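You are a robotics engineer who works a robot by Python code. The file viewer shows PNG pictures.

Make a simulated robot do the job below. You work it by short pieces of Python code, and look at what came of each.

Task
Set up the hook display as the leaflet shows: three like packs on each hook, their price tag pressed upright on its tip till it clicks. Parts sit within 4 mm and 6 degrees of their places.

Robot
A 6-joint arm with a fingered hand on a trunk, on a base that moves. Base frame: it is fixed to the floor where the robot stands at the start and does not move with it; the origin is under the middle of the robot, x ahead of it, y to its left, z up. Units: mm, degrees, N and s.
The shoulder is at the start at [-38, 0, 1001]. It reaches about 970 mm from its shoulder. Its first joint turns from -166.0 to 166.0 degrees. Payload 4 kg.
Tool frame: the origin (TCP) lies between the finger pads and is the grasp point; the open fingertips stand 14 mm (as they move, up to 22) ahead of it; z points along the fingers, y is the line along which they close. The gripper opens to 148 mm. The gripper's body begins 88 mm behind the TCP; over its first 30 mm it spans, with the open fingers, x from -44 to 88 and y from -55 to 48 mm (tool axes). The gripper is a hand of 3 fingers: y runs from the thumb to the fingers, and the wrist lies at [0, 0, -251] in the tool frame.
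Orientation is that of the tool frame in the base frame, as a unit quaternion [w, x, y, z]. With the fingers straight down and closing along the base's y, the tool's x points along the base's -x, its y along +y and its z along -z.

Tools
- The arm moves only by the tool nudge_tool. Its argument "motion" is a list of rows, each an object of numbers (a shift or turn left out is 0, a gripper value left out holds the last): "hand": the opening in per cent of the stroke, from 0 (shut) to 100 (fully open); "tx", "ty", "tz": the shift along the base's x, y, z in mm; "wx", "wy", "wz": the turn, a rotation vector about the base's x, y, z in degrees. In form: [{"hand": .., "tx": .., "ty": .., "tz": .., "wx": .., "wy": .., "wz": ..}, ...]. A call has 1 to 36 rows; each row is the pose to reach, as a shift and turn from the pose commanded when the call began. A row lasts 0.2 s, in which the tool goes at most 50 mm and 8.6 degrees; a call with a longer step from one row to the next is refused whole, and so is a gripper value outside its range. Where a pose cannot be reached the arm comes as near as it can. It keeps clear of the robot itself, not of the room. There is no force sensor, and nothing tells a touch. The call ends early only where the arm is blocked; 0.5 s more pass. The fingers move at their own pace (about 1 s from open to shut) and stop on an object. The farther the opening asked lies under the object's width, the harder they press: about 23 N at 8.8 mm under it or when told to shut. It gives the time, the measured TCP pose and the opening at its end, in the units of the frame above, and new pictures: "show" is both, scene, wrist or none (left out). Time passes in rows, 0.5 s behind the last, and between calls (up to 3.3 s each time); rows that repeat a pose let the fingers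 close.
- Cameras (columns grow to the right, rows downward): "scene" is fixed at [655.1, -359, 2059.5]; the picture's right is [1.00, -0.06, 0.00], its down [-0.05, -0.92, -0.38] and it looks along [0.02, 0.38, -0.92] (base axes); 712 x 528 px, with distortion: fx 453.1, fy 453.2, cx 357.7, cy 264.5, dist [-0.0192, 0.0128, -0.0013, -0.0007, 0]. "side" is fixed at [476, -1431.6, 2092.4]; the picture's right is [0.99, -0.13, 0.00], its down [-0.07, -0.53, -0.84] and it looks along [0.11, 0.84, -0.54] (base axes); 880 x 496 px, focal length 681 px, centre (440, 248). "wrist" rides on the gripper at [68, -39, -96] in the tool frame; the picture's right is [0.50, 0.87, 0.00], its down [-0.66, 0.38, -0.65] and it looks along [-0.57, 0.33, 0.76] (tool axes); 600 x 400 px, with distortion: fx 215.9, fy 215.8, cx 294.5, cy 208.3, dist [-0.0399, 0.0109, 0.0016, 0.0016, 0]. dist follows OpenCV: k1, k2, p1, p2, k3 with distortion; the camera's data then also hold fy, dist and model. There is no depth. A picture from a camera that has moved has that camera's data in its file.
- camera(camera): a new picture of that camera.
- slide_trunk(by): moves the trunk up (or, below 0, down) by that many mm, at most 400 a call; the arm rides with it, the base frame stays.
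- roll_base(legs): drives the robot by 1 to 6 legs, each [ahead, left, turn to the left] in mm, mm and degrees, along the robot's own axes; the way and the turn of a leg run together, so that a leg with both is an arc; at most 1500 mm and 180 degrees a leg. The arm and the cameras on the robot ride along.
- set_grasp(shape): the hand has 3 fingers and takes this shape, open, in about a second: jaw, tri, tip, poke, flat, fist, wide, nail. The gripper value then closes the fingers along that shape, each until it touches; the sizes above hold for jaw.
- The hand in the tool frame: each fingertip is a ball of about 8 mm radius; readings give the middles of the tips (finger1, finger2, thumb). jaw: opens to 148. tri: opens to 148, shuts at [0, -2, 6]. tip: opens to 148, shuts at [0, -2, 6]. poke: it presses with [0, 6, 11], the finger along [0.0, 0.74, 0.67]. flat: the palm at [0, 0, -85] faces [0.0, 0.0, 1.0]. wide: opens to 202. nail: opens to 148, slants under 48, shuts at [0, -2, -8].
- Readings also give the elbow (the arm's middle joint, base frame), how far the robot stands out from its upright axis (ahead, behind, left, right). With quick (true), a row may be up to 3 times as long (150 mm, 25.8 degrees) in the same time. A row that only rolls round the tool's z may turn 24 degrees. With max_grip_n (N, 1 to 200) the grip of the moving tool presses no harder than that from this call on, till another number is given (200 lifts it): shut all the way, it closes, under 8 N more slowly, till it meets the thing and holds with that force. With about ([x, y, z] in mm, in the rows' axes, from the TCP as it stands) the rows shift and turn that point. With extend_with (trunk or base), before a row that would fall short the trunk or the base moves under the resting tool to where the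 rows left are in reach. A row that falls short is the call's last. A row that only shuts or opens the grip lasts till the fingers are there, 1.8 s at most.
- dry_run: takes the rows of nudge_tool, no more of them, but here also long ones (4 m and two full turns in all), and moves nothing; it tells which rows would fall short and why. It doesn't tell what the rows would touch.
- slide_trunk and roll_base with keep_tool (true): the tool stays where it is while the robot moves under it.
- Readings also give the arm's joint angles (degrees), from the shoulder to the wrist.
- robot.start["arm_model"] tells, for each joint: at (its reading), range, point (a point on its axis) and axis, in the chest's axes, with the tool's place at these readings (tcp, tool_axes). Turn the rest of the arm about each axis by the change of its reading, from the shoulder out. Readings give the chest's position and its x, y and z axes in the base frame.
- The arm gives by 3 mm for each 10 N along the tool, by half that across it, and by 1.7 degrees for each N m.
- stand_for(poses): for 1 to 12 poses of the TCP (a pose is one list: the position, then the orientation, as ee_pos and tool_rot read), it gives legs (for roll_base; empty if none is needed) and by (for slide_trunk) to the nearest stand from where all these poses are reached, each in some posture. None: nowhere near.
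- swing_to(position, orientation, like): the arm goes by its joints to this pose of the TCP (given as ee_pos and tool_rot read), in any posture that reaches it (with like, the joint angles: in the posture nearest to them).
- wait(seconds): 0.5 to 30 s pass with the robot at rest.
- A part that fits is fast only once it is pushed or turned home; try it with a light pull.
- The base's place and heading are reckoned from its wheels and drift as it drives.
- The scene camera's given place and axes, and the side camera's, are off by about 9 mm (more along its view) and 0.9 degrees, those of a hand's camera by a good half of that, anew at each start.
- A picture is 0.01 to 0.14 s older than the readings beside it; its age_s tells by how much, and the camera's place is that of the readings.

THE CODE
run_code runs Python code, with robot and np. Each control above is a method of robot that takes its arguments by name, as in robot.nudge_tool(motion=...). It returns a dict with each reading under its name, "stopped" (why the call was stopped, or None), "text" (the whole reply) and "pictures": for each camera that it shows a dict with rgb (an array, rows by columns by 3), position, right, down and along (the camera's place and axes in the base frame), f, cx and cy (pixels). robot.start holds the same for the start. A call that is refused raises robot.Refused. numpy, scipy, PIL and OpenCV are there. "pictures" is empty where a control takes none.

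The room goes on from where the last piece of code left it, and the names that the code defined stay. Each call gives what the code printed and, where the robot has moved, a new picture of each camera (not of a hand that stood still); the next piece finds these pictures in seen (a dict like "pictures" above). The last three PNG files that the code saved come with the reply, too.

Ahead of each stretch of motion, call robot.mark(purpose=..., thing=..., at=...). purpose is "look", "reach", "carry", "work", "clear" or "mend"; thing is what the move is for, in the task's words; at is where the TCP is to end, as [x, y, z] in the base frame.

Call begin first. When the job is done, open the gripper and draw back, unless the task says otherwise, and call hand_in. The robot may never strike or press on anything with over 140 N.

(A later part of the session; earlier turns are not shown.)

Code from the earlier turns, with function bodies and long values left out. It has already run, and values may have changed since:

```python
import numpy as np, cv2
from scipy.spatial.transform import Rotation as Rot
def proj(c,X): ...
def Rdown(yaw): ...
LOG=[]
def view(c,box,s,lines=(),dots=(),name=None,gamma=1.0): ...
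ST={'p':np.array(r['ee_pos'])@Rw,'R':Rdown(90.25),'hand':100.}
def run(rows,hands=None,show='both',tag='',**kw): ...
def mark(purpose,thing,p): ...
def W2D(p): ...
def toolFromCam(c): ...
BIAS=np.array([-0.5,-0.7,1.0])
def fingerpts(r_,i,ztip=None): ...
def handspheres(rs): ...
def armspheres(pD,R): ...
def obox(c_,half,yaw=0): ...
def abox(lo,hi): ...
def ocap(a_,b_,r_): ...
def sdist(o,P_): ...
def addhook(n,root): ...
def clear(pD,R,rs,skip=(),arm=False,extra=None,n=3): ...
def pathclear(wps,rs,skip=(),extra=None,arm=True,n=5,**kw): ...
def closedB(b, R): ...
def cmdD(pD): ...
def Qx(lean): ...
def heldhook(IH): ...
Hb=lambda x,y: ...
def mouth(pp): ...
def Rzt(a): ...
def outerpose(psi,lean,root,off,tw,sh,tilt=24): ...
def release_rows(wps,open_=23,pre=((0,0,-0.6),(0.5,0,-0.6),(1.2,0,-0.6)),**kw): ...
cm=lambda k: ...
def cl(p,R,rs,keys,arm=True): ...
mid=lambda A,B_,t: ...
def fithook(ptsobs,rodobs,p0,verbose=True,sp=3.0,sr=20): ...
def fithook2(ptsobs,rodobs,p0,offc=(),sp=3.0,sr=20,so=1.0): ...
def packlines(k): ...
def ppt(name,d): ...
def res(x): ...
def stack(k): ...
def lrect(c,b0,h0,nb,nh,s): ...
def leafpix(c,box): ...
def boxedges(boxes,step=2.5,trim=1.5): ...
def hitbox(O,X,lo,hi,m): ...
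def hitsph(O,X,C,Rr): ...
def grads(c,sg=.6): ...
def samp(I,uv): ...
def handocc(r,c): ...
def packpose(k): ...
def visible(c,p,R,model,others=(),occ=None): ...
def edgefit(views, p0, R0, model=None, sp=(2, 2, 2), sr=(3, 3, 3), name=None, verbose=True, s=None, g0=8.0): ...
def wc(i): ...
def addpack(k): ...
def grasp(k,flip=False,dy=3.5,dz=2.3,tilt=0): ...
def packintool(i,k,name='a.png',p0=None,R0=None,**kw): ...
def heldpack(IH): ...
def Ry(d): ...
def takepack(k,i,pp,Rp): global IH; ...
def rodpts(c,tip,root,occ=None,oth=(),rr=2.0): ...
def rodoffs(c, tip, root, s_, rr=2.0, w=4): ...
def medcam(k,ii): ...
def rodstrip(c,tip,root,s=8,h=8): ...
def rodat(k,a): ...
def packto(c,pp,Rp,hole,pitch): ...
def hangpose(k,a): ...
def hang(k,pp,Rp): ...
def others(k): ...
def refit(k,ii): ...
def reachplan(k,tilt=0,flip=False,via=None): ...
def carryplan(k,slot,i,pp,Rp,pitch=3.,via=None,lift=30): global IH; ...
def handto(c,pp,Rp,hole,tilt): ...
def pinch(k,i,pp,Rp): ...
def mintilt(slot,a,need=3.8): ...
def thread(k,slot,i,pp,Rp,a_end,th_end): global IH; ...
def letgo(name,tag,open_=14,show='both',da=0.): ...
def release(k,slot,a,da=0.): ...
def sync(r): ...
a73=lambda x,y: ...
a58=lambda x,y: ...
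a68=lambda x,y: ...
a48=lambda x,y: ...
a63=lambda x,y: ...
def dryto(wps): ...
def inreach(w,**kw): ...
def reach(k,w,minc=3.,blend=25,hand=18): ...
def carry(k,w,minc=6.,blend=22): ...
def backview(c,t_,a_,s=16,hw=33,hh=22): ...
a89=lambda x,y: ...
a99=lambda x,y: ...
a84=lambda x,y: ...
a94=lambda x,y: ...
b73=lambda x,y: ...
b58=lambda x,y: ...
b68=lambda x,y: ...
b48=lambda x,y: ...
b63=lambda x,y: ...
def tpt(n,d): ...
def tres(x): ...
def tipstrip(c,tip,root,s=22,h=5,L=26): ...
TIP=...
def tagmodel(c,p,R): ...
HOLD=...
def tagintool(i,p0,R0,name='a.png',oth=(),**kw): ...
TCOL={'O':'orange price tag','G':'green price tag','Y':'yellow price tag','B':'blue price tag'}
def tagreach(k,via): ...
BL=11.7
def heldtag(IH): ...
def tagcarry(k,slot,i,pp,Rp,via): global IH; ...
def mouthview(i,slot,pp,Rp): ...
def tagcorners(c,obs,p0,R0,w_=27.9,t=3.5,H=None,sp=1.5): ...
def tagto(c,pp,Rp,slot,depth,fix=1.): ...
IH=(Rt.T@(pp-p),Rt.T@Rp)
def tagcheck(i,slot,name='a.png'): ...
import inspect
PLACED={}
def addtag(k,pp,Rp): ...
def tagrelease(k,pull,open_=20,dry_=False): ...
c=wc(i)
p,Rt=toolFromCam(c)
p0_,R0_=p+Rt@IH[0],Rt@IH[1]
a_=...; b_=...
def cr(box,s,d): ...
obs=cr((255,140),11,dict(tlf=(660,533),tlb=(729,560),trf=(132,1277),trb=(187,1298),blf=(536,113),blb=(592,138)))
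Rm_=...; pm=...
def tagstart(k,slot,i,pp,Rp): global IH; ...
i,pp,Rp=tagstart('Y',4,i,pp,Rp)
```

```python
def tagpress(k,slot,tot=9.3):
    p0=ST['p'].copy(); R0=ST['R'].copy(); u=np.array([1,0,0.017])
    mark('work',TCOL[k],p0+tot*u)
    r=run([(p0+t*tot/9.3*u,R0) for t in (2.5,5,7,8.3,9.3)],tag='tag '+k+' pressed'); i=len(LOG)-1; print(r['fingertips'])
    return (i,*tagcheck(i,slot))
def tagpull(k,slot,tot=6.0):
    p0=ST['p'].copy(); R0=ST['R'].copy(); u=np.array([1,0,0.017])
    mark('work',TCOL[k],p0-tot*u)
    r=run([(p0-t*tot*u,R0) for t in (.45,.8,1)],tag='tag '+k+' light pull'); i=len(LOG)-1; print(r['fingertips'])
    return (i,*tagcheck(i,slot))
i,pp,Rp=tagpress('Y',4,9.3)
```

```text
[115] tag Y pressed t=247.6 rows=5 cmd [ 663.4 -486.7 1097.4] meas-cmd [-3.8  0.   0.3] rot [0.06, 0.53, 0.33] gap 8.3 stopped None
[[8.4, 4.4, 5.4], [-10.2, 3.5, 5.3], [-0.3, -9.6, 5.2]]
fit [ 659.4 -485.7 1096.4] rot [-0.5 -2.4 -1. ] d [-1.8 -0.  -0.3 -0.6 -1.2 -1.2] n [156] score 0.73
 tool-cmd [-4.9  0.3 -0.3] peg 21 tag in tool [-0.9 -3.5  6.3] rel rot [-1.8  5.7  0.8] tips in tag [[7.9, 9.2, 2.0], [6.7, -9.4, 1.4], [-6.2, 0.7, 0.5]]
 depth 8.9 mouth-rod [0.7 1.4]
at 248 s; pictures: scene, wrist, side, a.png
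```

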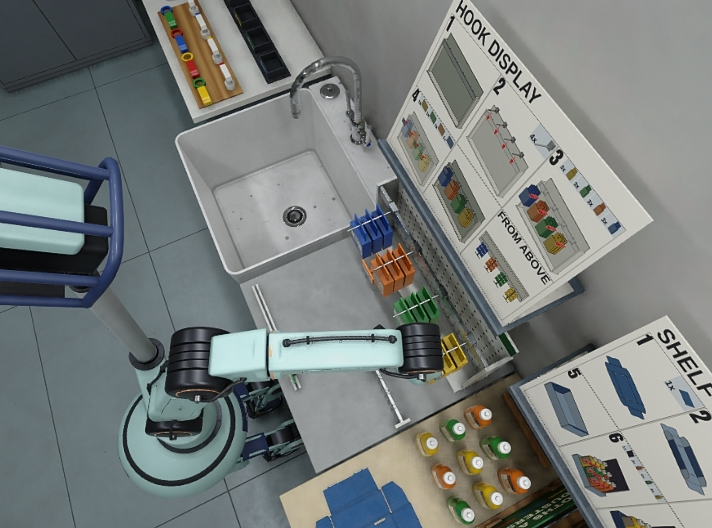

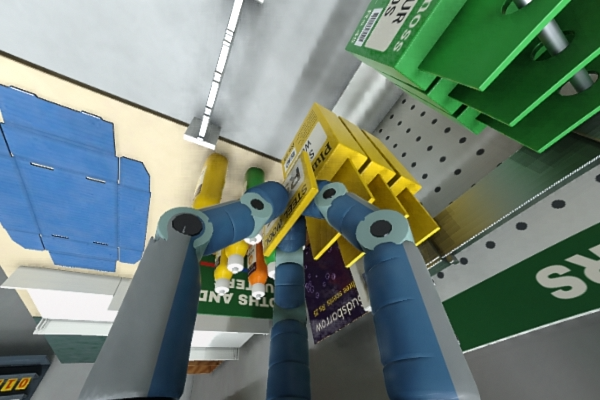

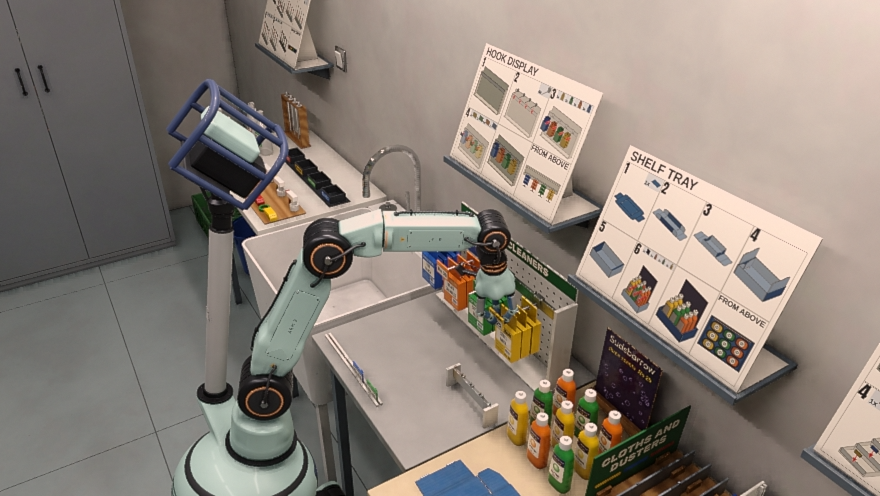

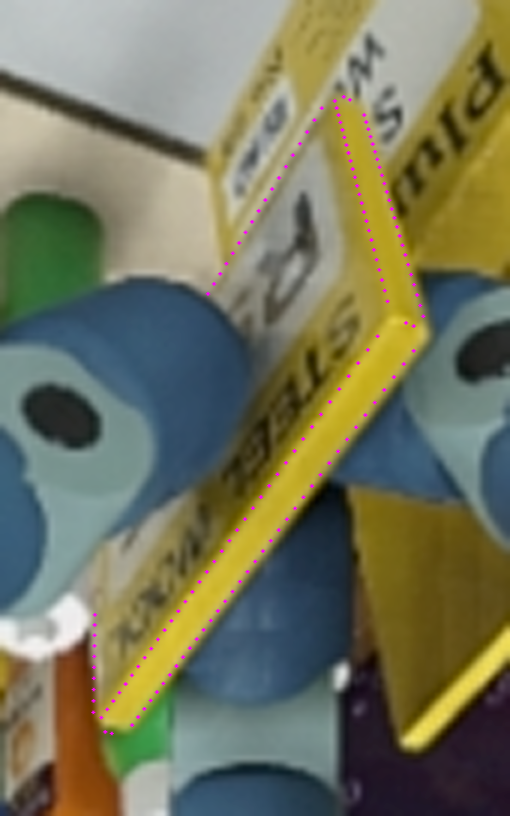

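```python
i,pp,Rp=tagpull('Y',4,6.8)
```

```text
[116] tag Y light pull t=248.5 rows=3 cmd [ 656.6 -486.7 1097.2] meas-cmd [ 2.6 -0.3  1.3] rot [-0.01, 0.22, 0.32] gap 8.2 stopped None
[[7.9, 4.8, 4.8], [-10.3, 5.3, 5.1], [0.3, -9.3, 3.7]]
fit [ 659.3 -486.5 1096.7] rot [-0.2 -2.4  0.1] d [-0.5  0.  -0.2 -0.2 -1.  -0.1] n [142] score 0.72
 tool-cmd [ 0.5 -0.5  0. ] peg 21 tag in tool [-0.9 -2.1  6.4] rel rot [-1.3  6.   1.8] tips in tag [[7.0, 8.5, 2.5], [7.0, -9.7, 1.8], [-7.4, 1.3, 2.0]]
 depth 8.9 mouth-rod [0.2 1.7]
at 249 s; pictures: scene, wrist, side, a.png
```

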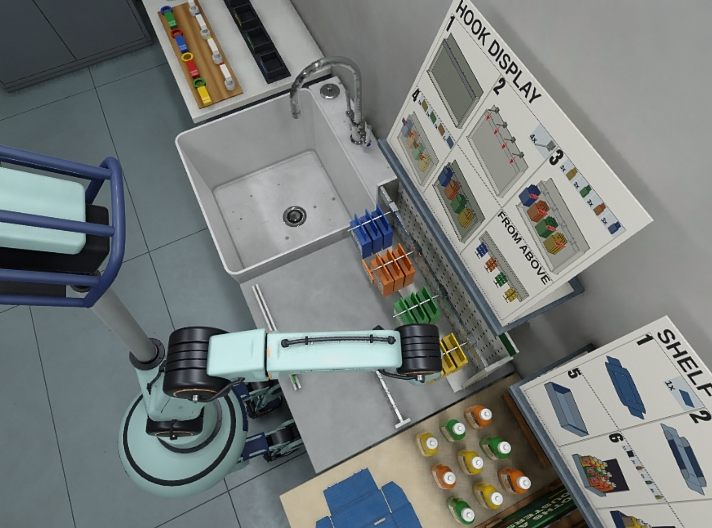

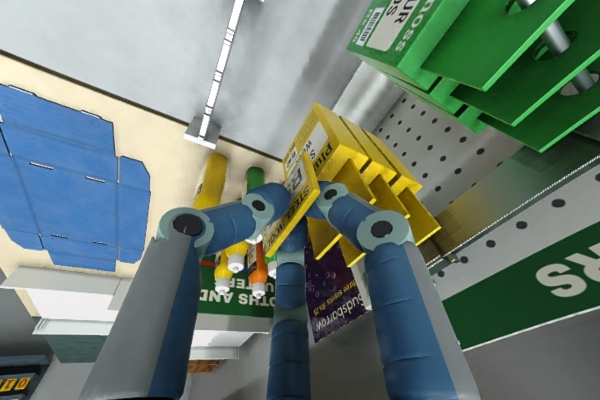

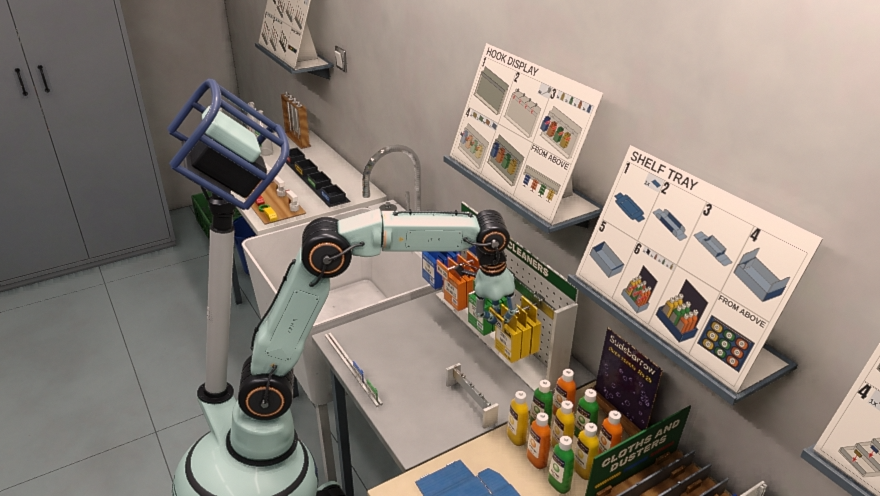

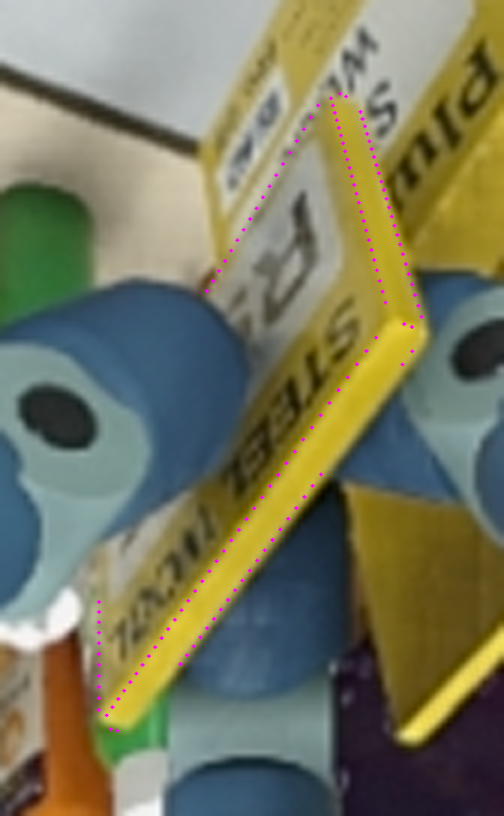

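```python
addtag('Y',pp,Rp)
r=tagrelease('Y',2.3); i=len(LOG)-1
c=wc(i); pp,Rp=edgefit([(c,[],(c['occ'][0],c['occ'][1]-1.5),1.)],*PLACED['Y'],model=tagmodel(c,*PLACED['Y']),name='a.png',sp=(1.5,1.2,1.),sr=(3,3,3))
```

```text
[(3.5, 'pbossY', 'th'), (5.2, 'ptagY', 'th'), (6.4, 'htabY1', 'f1')]
[(4.4, 'ptagY', 'f2'), (6.9, 'pbossY', 'th'), (11.7, 'rodD4', 'f2')]
[(9.0, 'ptagY', 'f2'), (22.0, 'pbossY', 'th'), (24.7, 'htabY1', 'f1')]
[117] tag Y released t=249.8 rows=4 cmd [ 656.  -487.2 1128. ] meas-cmd [ 1.4 -0.   0.4] rot [0.09, 0.28, 0.33] gap 30.6 stopped None
fit [ 659.8 -486.6 1096.7] rot [ 0.6 -3.2  0.3] d [ 0.5 -0.1 -0.   0.8 -0.7  0.2] n [184] score 0.66
at 250 s; pictures: scene, wrist, side, a.png
```

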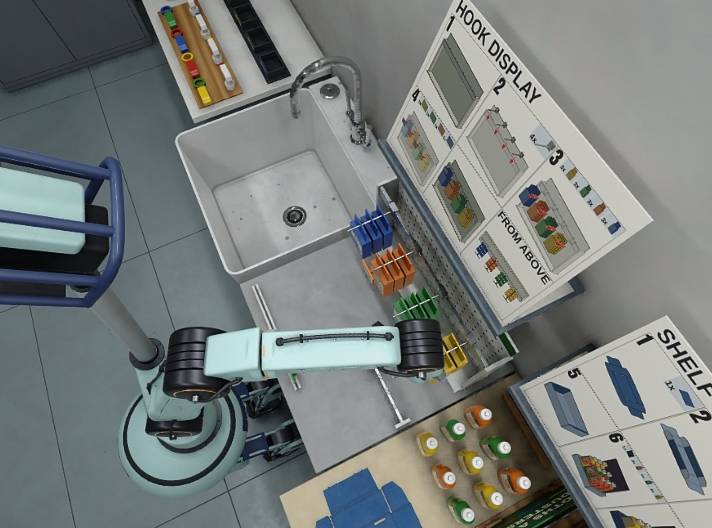

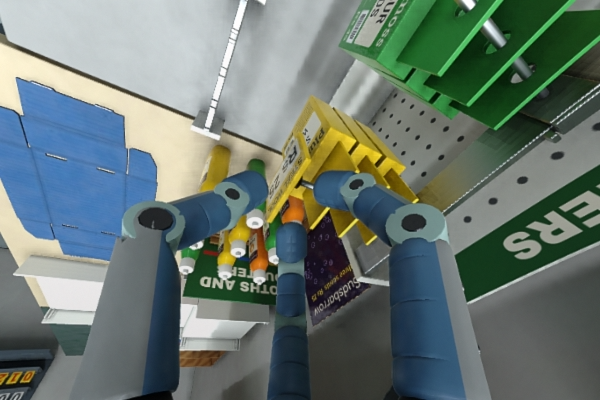

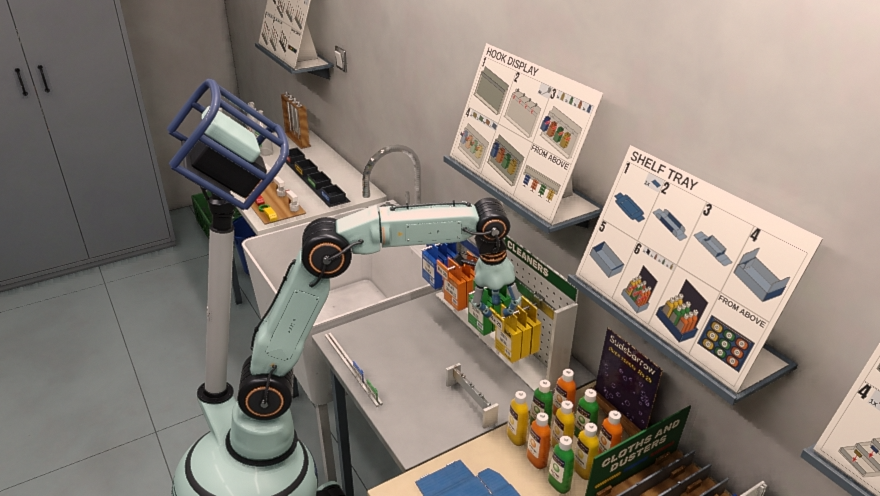

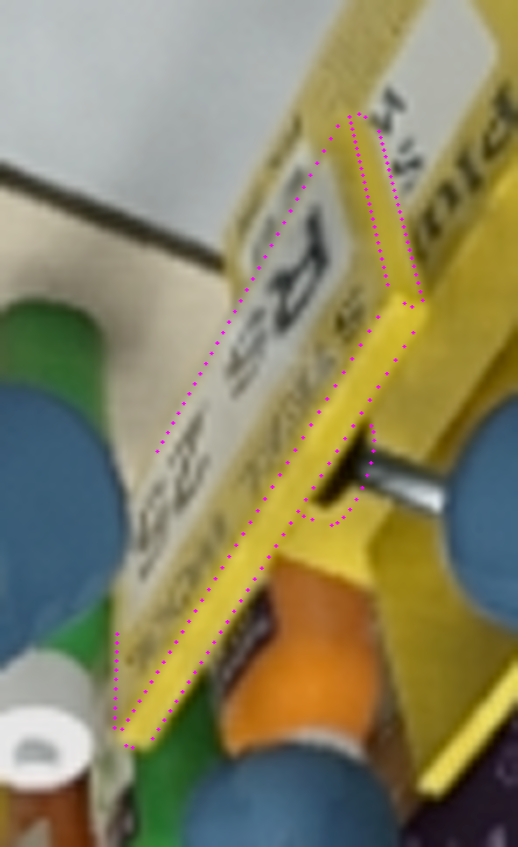

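```python
addtag('Y',pp,Rp)
i,pp,Rp=tagreach('G',[(612,-474,1126),(442,-352,975)])
```

```text
([(5.0, 'holder', 'f1', 13), (5.3, 'ptagY', 'f2', 1), (5.6, 'tagG', 'f2', 12), (11.9, 'bossG', 'f2', 13), (12.1, 'table', 'f1', 13)], 14)
[118] at tag G t=252.9 rows=14 cmd [ 392.9 -338.5  874.3] meas-cmd [-0.4 -0.6  1.2] rot [-0.09, 0.35, -0.08] gap 41.6 stopped None
fit [ 395.6 -336.2  873.1] rot [0.  3.7 0.3] d [ 0.4  0.1  0.6  0.  -0.5 -0.1] n [147] score 0.67
 tool-cmd [-0.3  0.3 -0.5] peg 9 tag in tool [-0.3 -0.9  6.8] rel rot [0.1 3.2 0.3] tips in tag [[15.0, 25.1, 1.4], [14.5, -24.7, 1.2], [-27.9, 0.3, -0.2]]
at 253 s; pictures: scene, wrist, side, a.png
```

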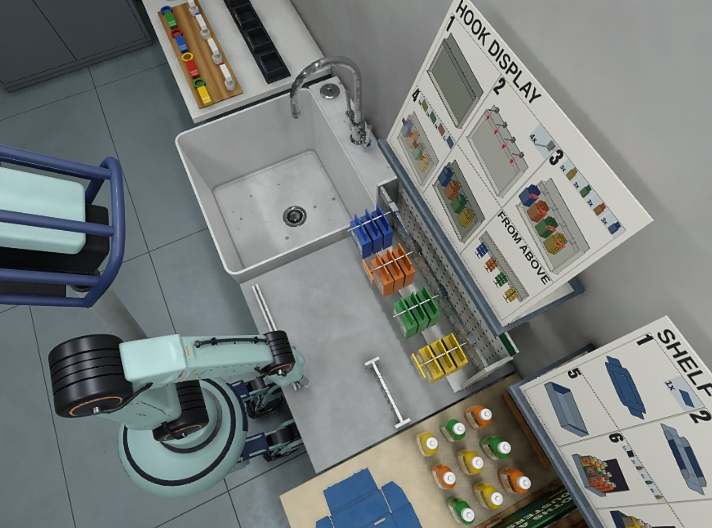

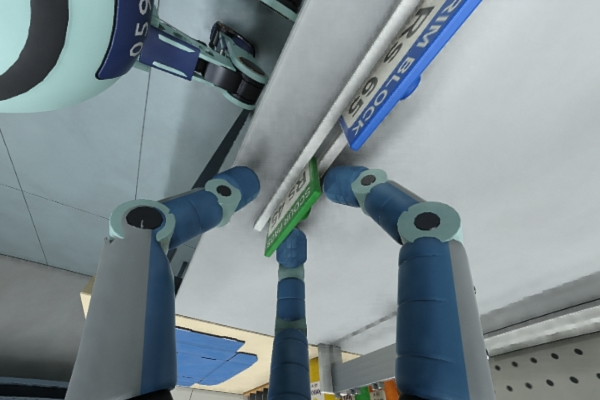

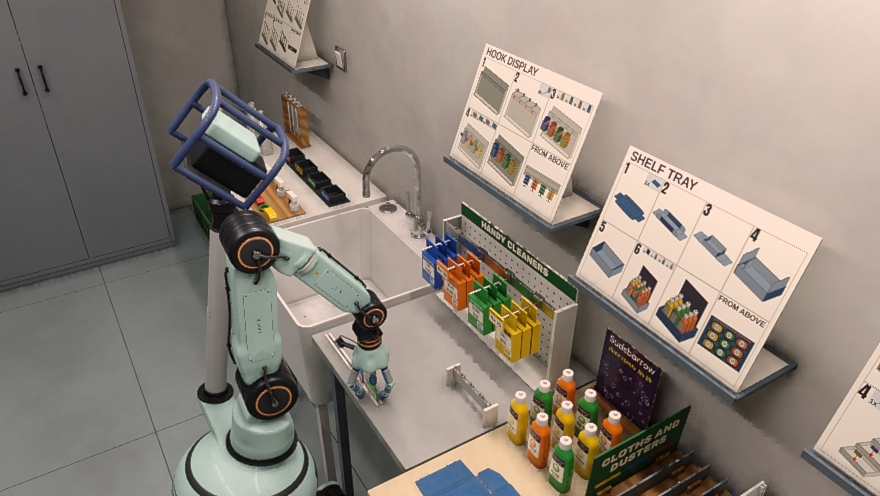

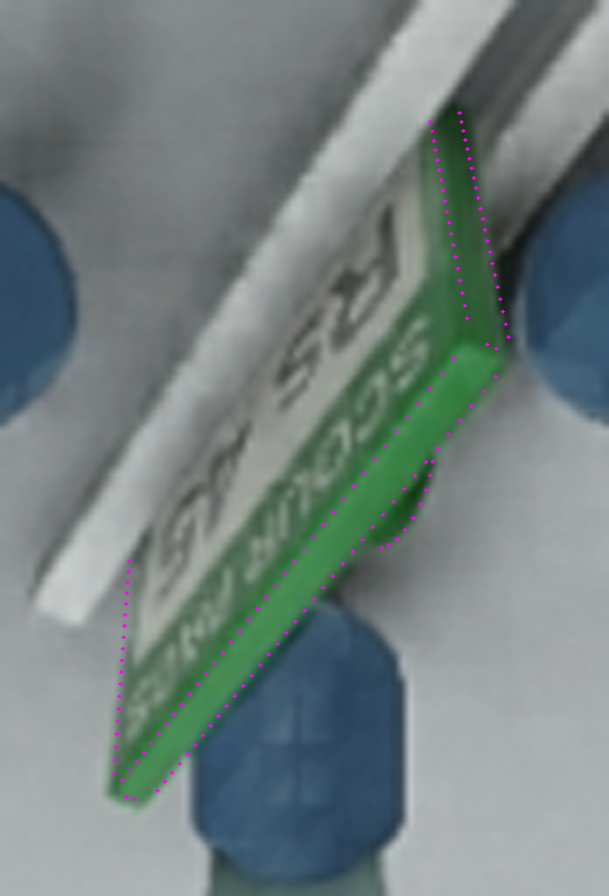

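```python
r=run([(ST['p'],ST['R'])],[0],tag='grip tag G',max_grip_n=20); i=len(LOG)-1
pp,Rp=tagintool(i,pp,Ry(1),oth=HOLD,sp=(1.5,1.2,1.),sr=(1.5,4,2)); print(r['fingertips'])
```

```text
[119] grip tag G t=254.8 rows=1 cmd [ 392.9 -338.5  874.3] meas-cmd [ 0.1 -0.6  1.4] rot [-0.13, 0.19, -0.08] gap 6.4 stopped None
fit [ 395.2 -336.4  873.4] rot [ 0.2 -1.9  0.6] d [-0.3 -0.2  0.3  0.2 -2.9  0.6] n [132] score 0.71
 tool-cmd [ 0.1  0.5 -0.2] peg 11 tag in tool [-0.6 -1.7  6.8] rel rot [ 0.2 -2.3  0.6] tips in tag [[7.9, 11.1, 0.8], [7.6, -11.5, 1.0], [-7.1, 0.6, 2.4]]
[[10.6, 6.1, 5.6], [-12.0, 6.0, 5.5], [-0.1, -8.9, 4.6]]
at 255 s; pictures: scene, wrist, side, a.png
```

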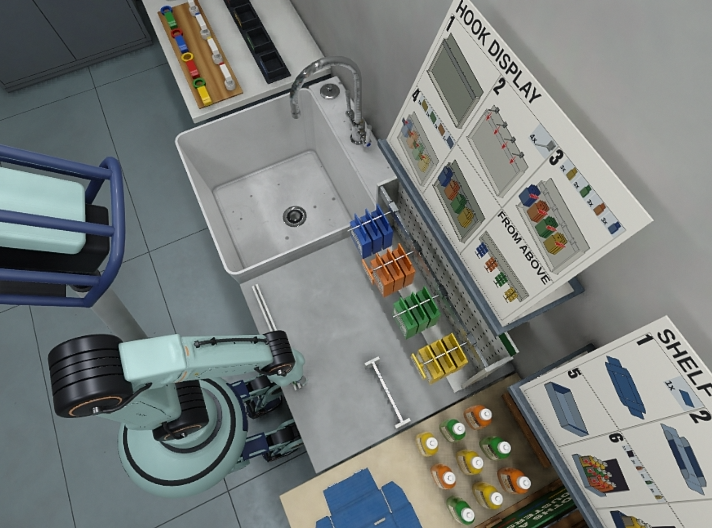

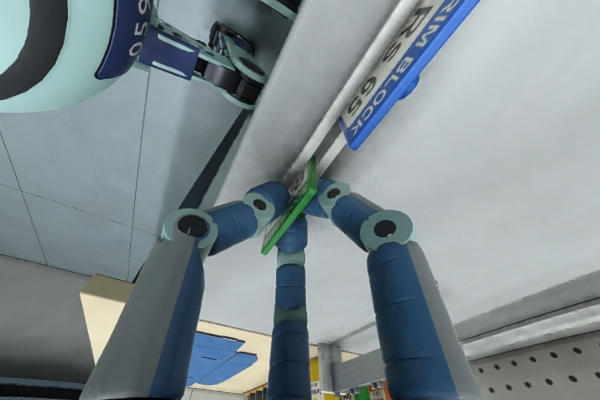

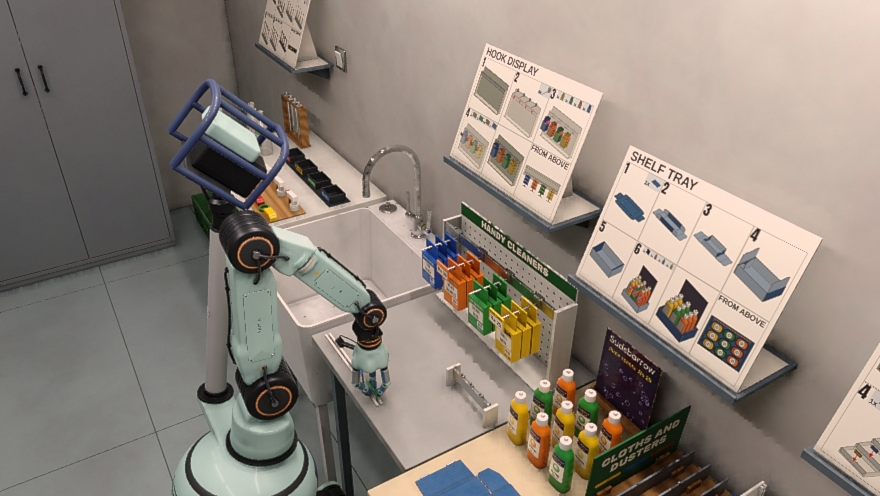

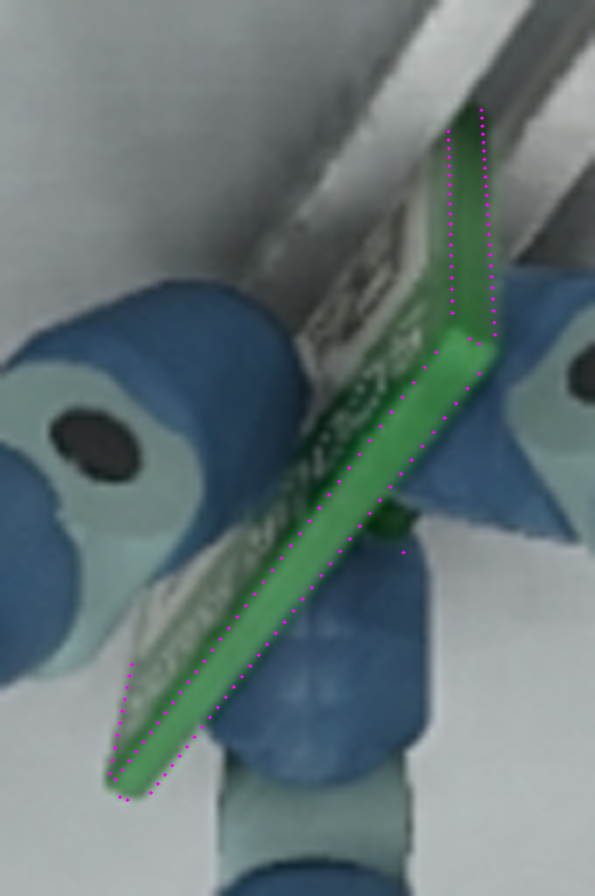

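```python
i,pp,Rp=tagcarry('G',3,i,pp,Rp,[(450,-343,975)])
```

```text
([(6.6, 'rodD3', 'held', 11), (19.7, 'tagB', 'f1', 0), (25.2, 'htabG1', 'f1', 11), (40.3, 'hbodyG1', 'f1', 11), (42.1, 'ptagO', 'f1', 9)], 12)
[120] tag G before tip t=257.6 rows=12 cmd [ 640.9 -366.3 1096.7] meas-cmd [-1.1 -1.  -0.7] rot [0.08, 0.34, -0.09] gap 6.9 stopped None
[[9.6, 5.9, 5.1], [-9.9, 5.5, 4.8], [-0.1, -8.9, 4.6]]
fit [ 641.4 -365.6 1095.1] rot [0.5 4.8 0.4] d [ 0.3 -0.1  0.2  0.4  5.4  0.3] n [151] score 0.67
 tool-cmd [-1.8 -0.1 -1.2] peg 22 tag in tool [-0.6 -1.4  6.6] rel rot [0.6 3.  0.9] tips in tag [[7.3, 10.2, 1.8], [6.6, -9.3, 2.3], [-7.6, 0.7, 1.6]]
mouth-tip [-9.1 -0.1 -1.2]
at 258 s; pictures: scene, wrist, side, a.png
```

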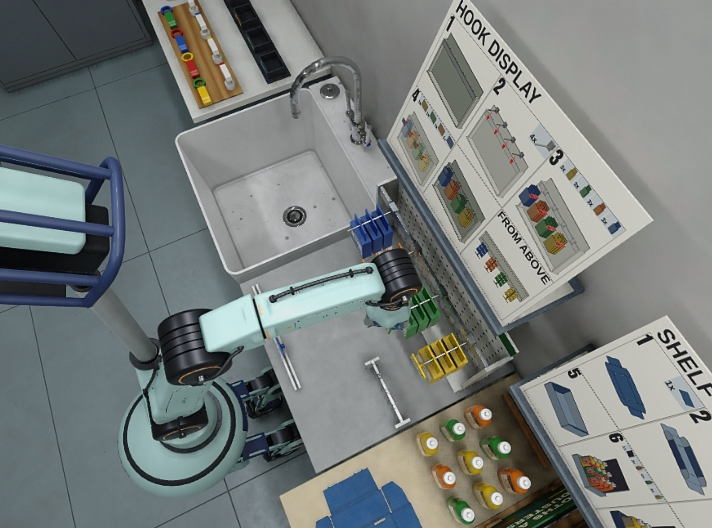

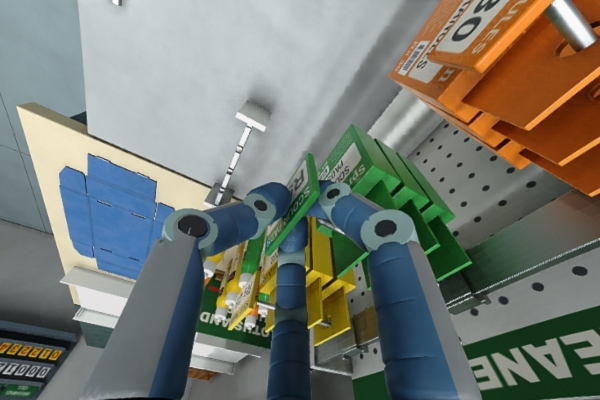

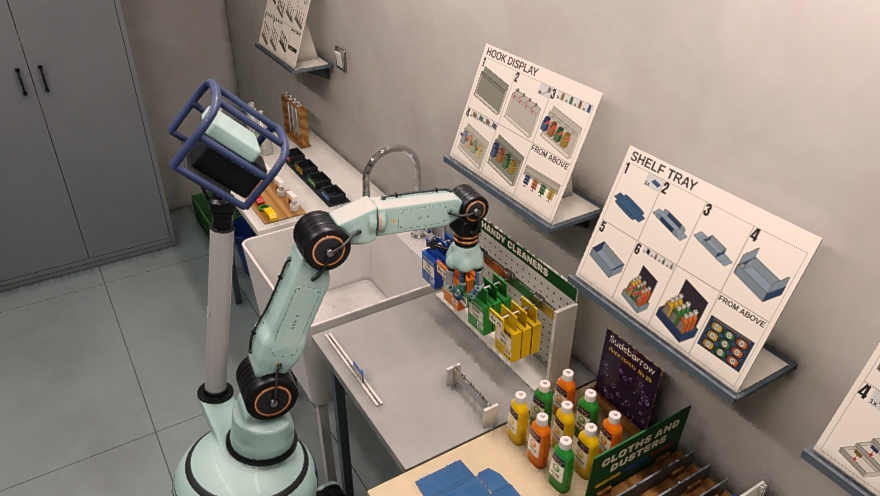

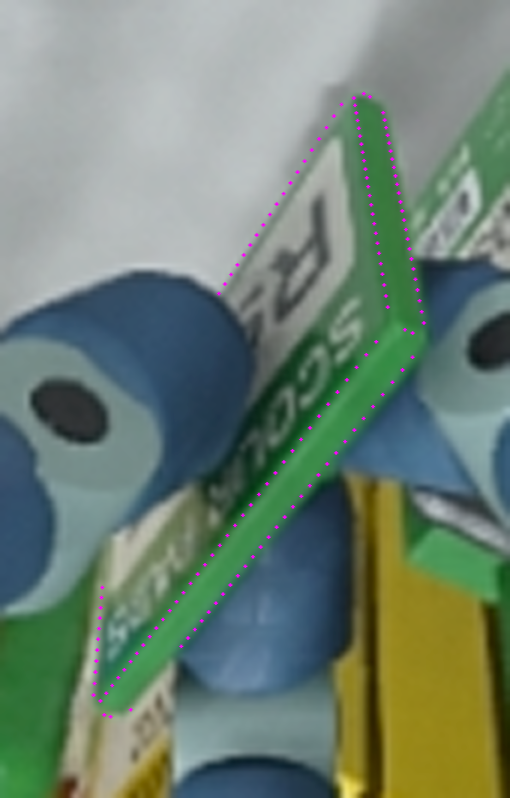

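```python
mouthview(i,3,pp,Rp)
```

```text
at 258 s; pictures: b.png, c.png
```

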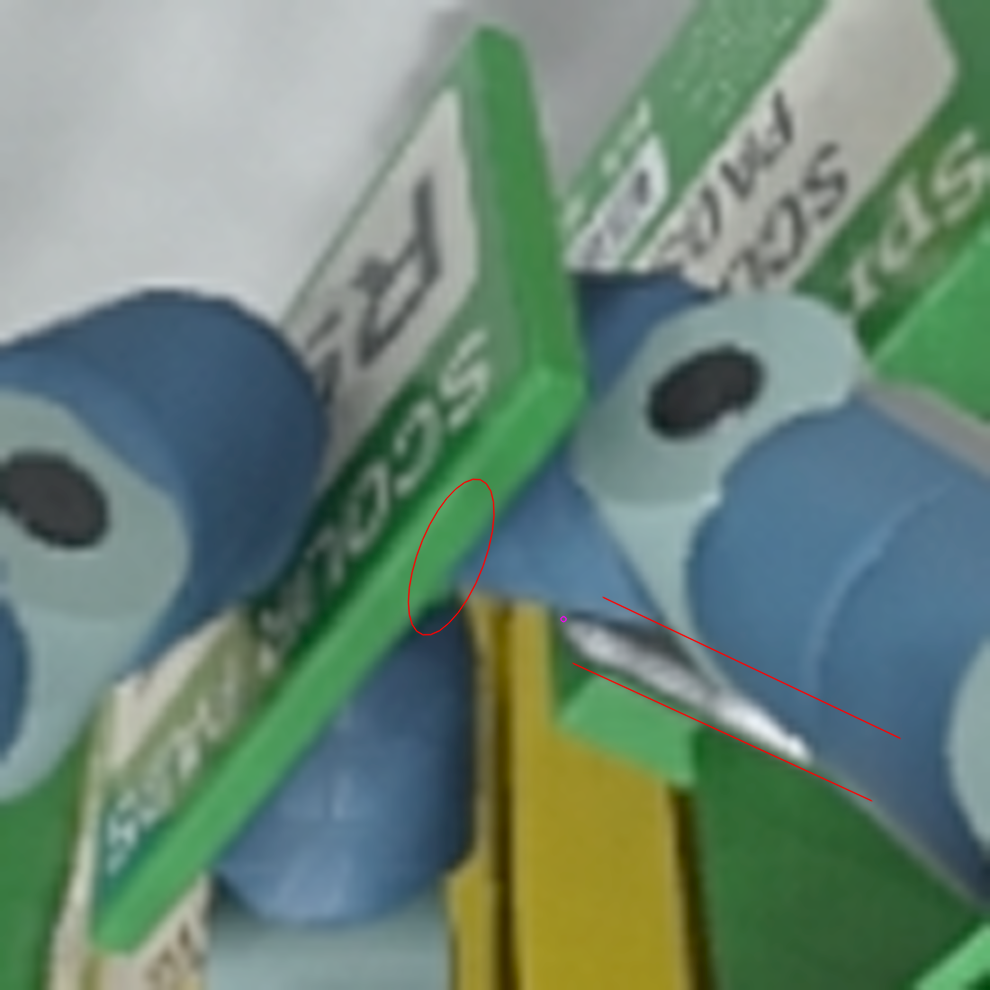

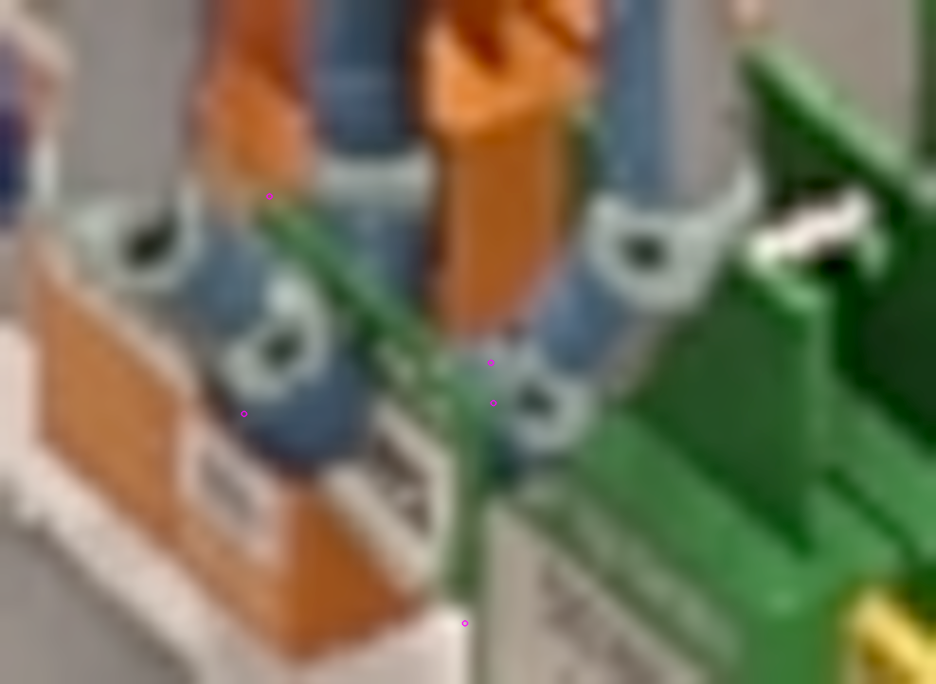

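```python
i,pp,Rp=tagstart('G',3,i,pp+[0,0.1,-0.3],Rp)
```

```text
A2 [ 654.2 -366.1 1097.2] [(9.5, 'htabG1', 'f1'), (30.9, 'hbodyG1', 'f1'), (37.7, 'htabG3', 'f1')]
[121] tag G started t=259.1 rows=6 cmd [ 654.2 -366.1 1097.2] meas-cmd [ 0.  -0.8  2.1] rot [-0.17, 0.37, 0.41] gap 6.9 stopped None
IH [-0.5 -1.4  6.9] [0.6 3.  0.9] [[9.7, 4.6, 4.3], [-9.9, 5.5, 4.8], [-0.1, -8.9, 4.6]]
fit [ 655.6 -365.8 1096.2] rot [-0.1 -1.6  0.3] d [-0.  -0.3  0.1  0.1 -0.7 -0.1] n [149] score 0.69
 tool-cmd [-1.6 -0.1 -0.3] peg 21 tag in tool [-0.8 -1.4  6.7] rel rot [0.7 2.4 0.8] tips in tag [[6.0, 10.5, 2.6], [6.6, -9.2, 2.3], [-7.6, 0.8, 1.8]]
 depth 5.2 mouth-rod [-0.3  1.1]
at 259 s; pictures: scene, wrist, side, a.png
```

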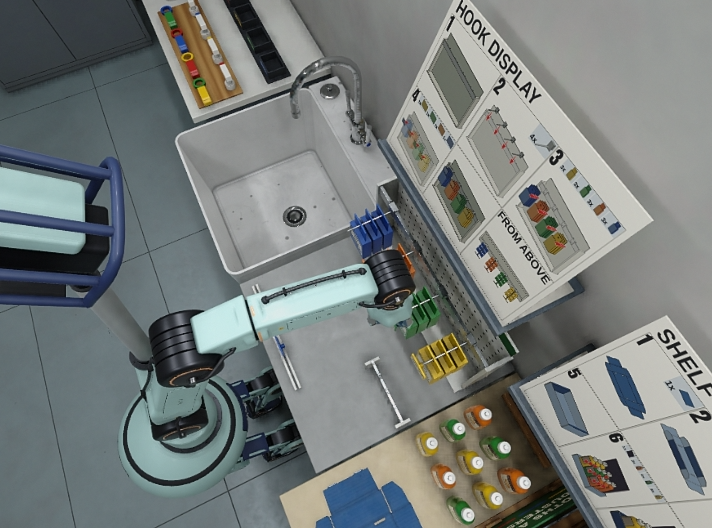

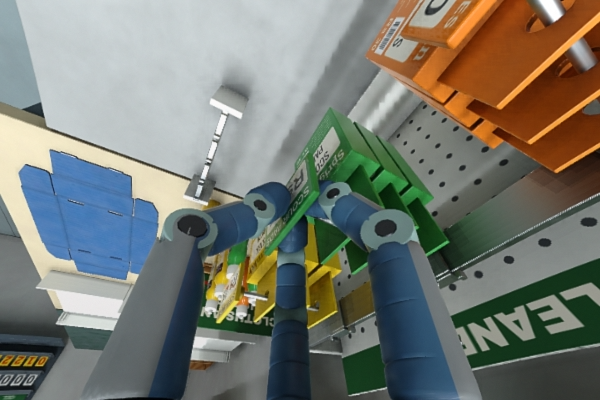

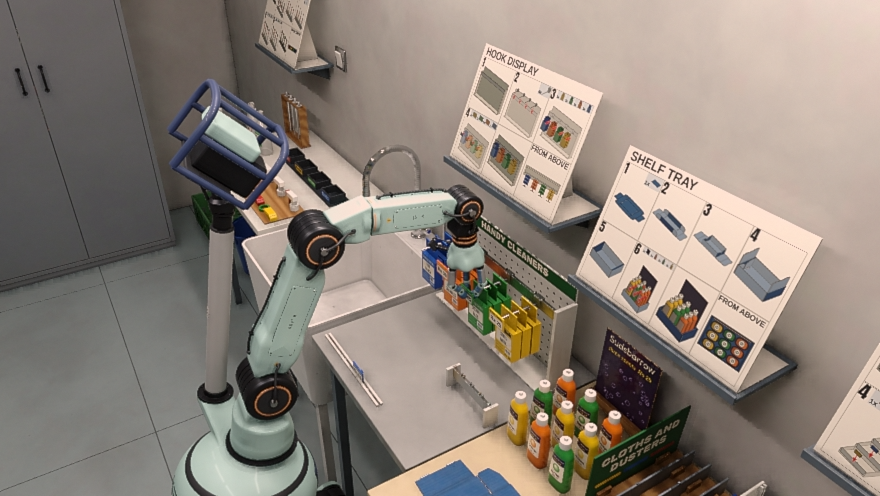

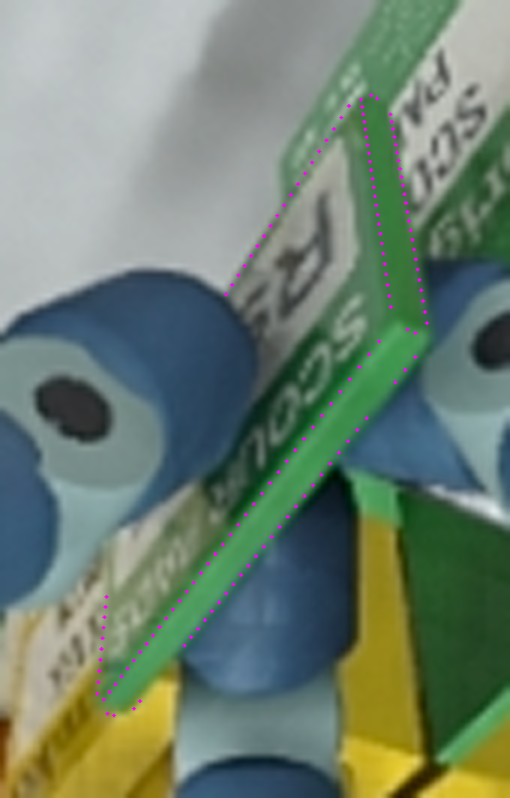

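```python
i,pp,Rp=tagpress('G',3,8.8)
```

```text
[122] tag G pressed t=260.4 rows=5 cmd [ 663.  -366.1 1097.4] meas-cmd [-3.8  0.3  0. ] rot [-0.2, 0.62, 0.4] gap 6.9 stopped None
[[8.6, 2.8, 5.0], [-9.4, 3.2, 4.7], [0.5, -11.2, 6.3]]
fit [ 659.9 -366.  1096.1] rot [ 0.1 -1.4  0.4] d [-1.9 -0.3 -0.2  0.3 -0.6  0. ] n [157] score 0.69
 tool-cmd [-4.2 -0.2 -0.2] peg 21 tag in tool [-0.8 -3.2  7. ] rel rot [0.9 2.4 0.9] tips in tag [[6.1, 9.4, 2.1], [6.2, -8.6, 2.7], [-8.0, 1.5, 0.3]]
 depth 9.5 mouth-rod [-0.4  0.9]
at 260 s; pictures: scene, wrist, side, a.png
```

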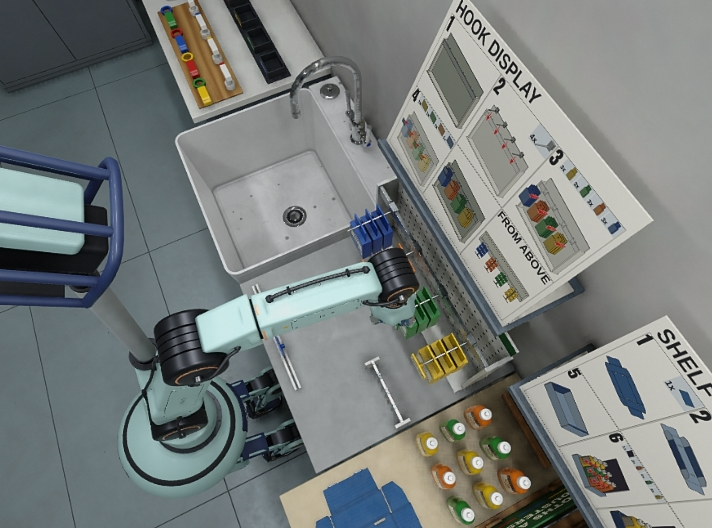

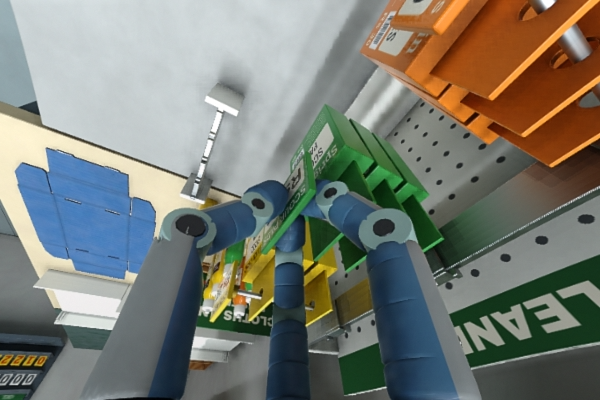

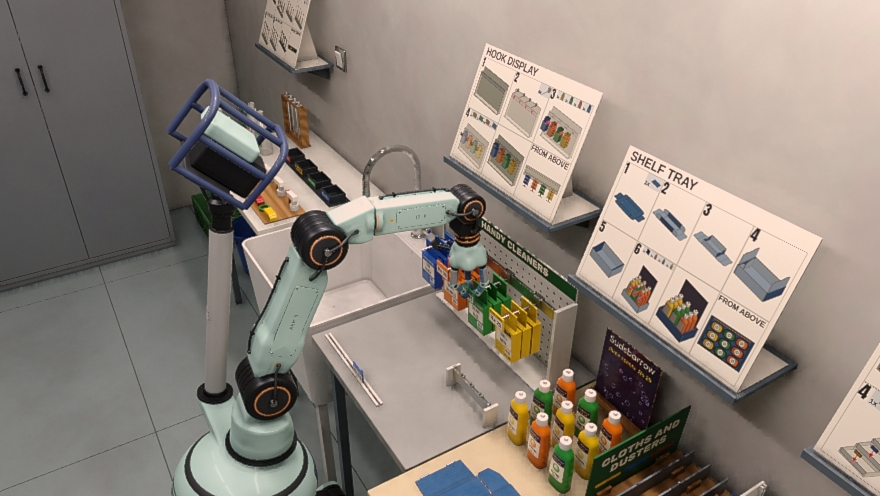

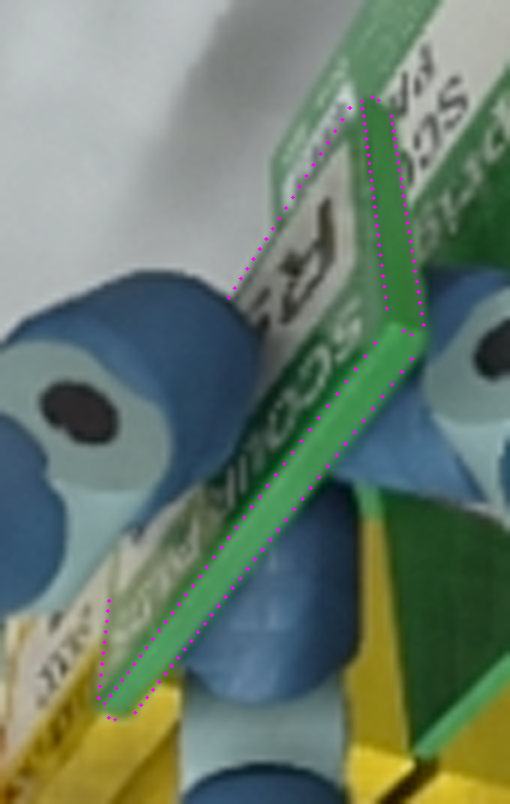

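```python
i,pp,Rp=tagpull('G',3,6.5)
```

```text
[123] tag G light pull t=261.4 rows=3 cmd [ 656.5 -366.1 1097.2] meas-cmd [0.4 0.3 0.2] rot [-0.1, 0.27, 0.41] gap 7.2 stopped None
[[8.8, 4.3, 4.8], [-10.6, 4.6, 4.5], [0.0, -8.4, 5.5]]
fit [ 659.7 -365.7 1096. ] rot [-0.2 -2.  -0.3] d [-0.7 -0.3  0.1  0.  -0.9 -0.6] n [156] score 0.69
 tool-cmd [ 1.   0.  -0.5] peg 21 tag in tool [-0.9 -2.1  6.8] rel rot [0.6 2.1 0.3] tips in tag [[6.4, 9.7, 2.1], [6.5, -9.7, 2.6], [-6.4, 0.9, 1.0]]
 depth 9.3 mouth-rod [-0.3  0.9]
at 261 s; pictures: scene, wrist, side, a.png
```

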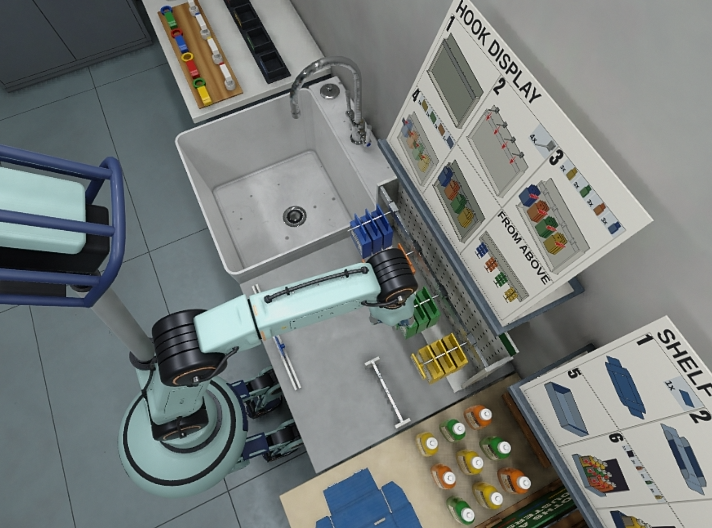

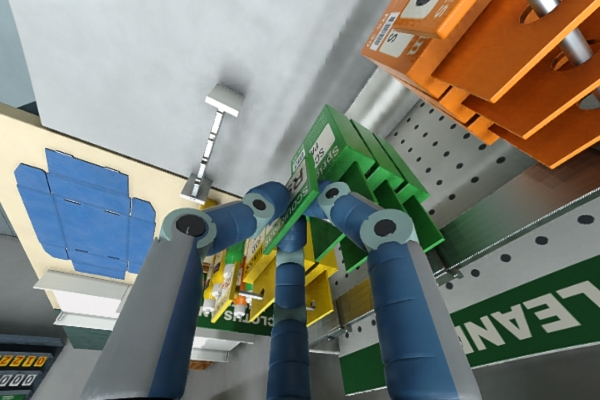

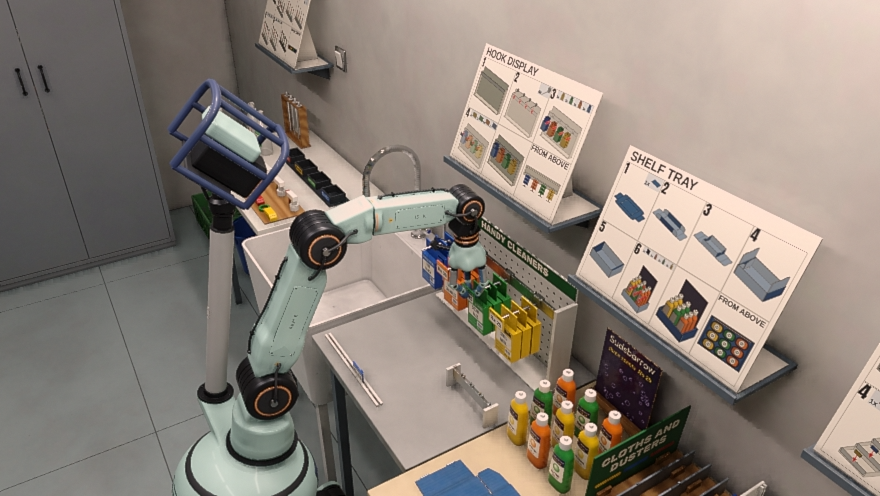

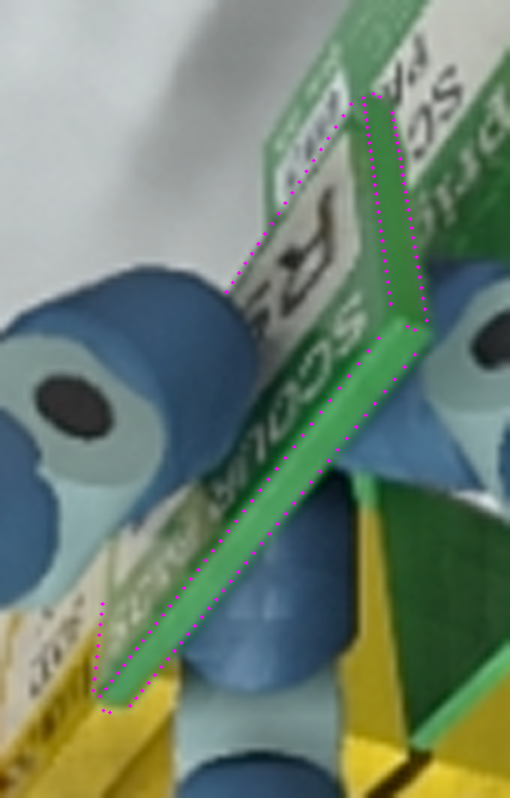

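```python
addtag('G',pp,Rp)
r=tagrelease('G',2.2); i=len(LOG)-1
c=wc(i); pp,Rp=edgefit([(c,[],(c['occ'][0],c['occ'][1]-1.5),1.)],*PLACED['G'],model=tagmodel(c,*PLACED['G']),name='a.png',sp=(1.5,1.2,1.),sr=(3,3,3))
```

```text
[(4.0, 'pbossG', 'th'), (4.6, 'htabG1', 'f1'), (5.5, 'ptagG', 'f2')]
[(5.0, 'ptagG', 'f2'), (7.9, 'pbossG', 'th'), (10.3, 'htabG1', 'f1')]
[(10.9, 'ptagG', 'f1'), (22.1, 'htabG1', 'f1'), (23.1, 'pbossG', 'th')]
[124] tag G released t=262.7 rows=4 cmd [ 658.  -365.7 1128.2] meas-cmd [-0.5  0.4 -0.7] rot [-0.17, 0.37, 0.41] gap 30.3 stopped None
fit [ 660.2 -366.6 1096.2] rot [-0.4 -2.4  0. ] d [ 0.5 -0.8  0.2 -0.2 -0.4  0.3] n [187] score 0.68
at 263 s; pictures: scene, wrist, side, a.png
```

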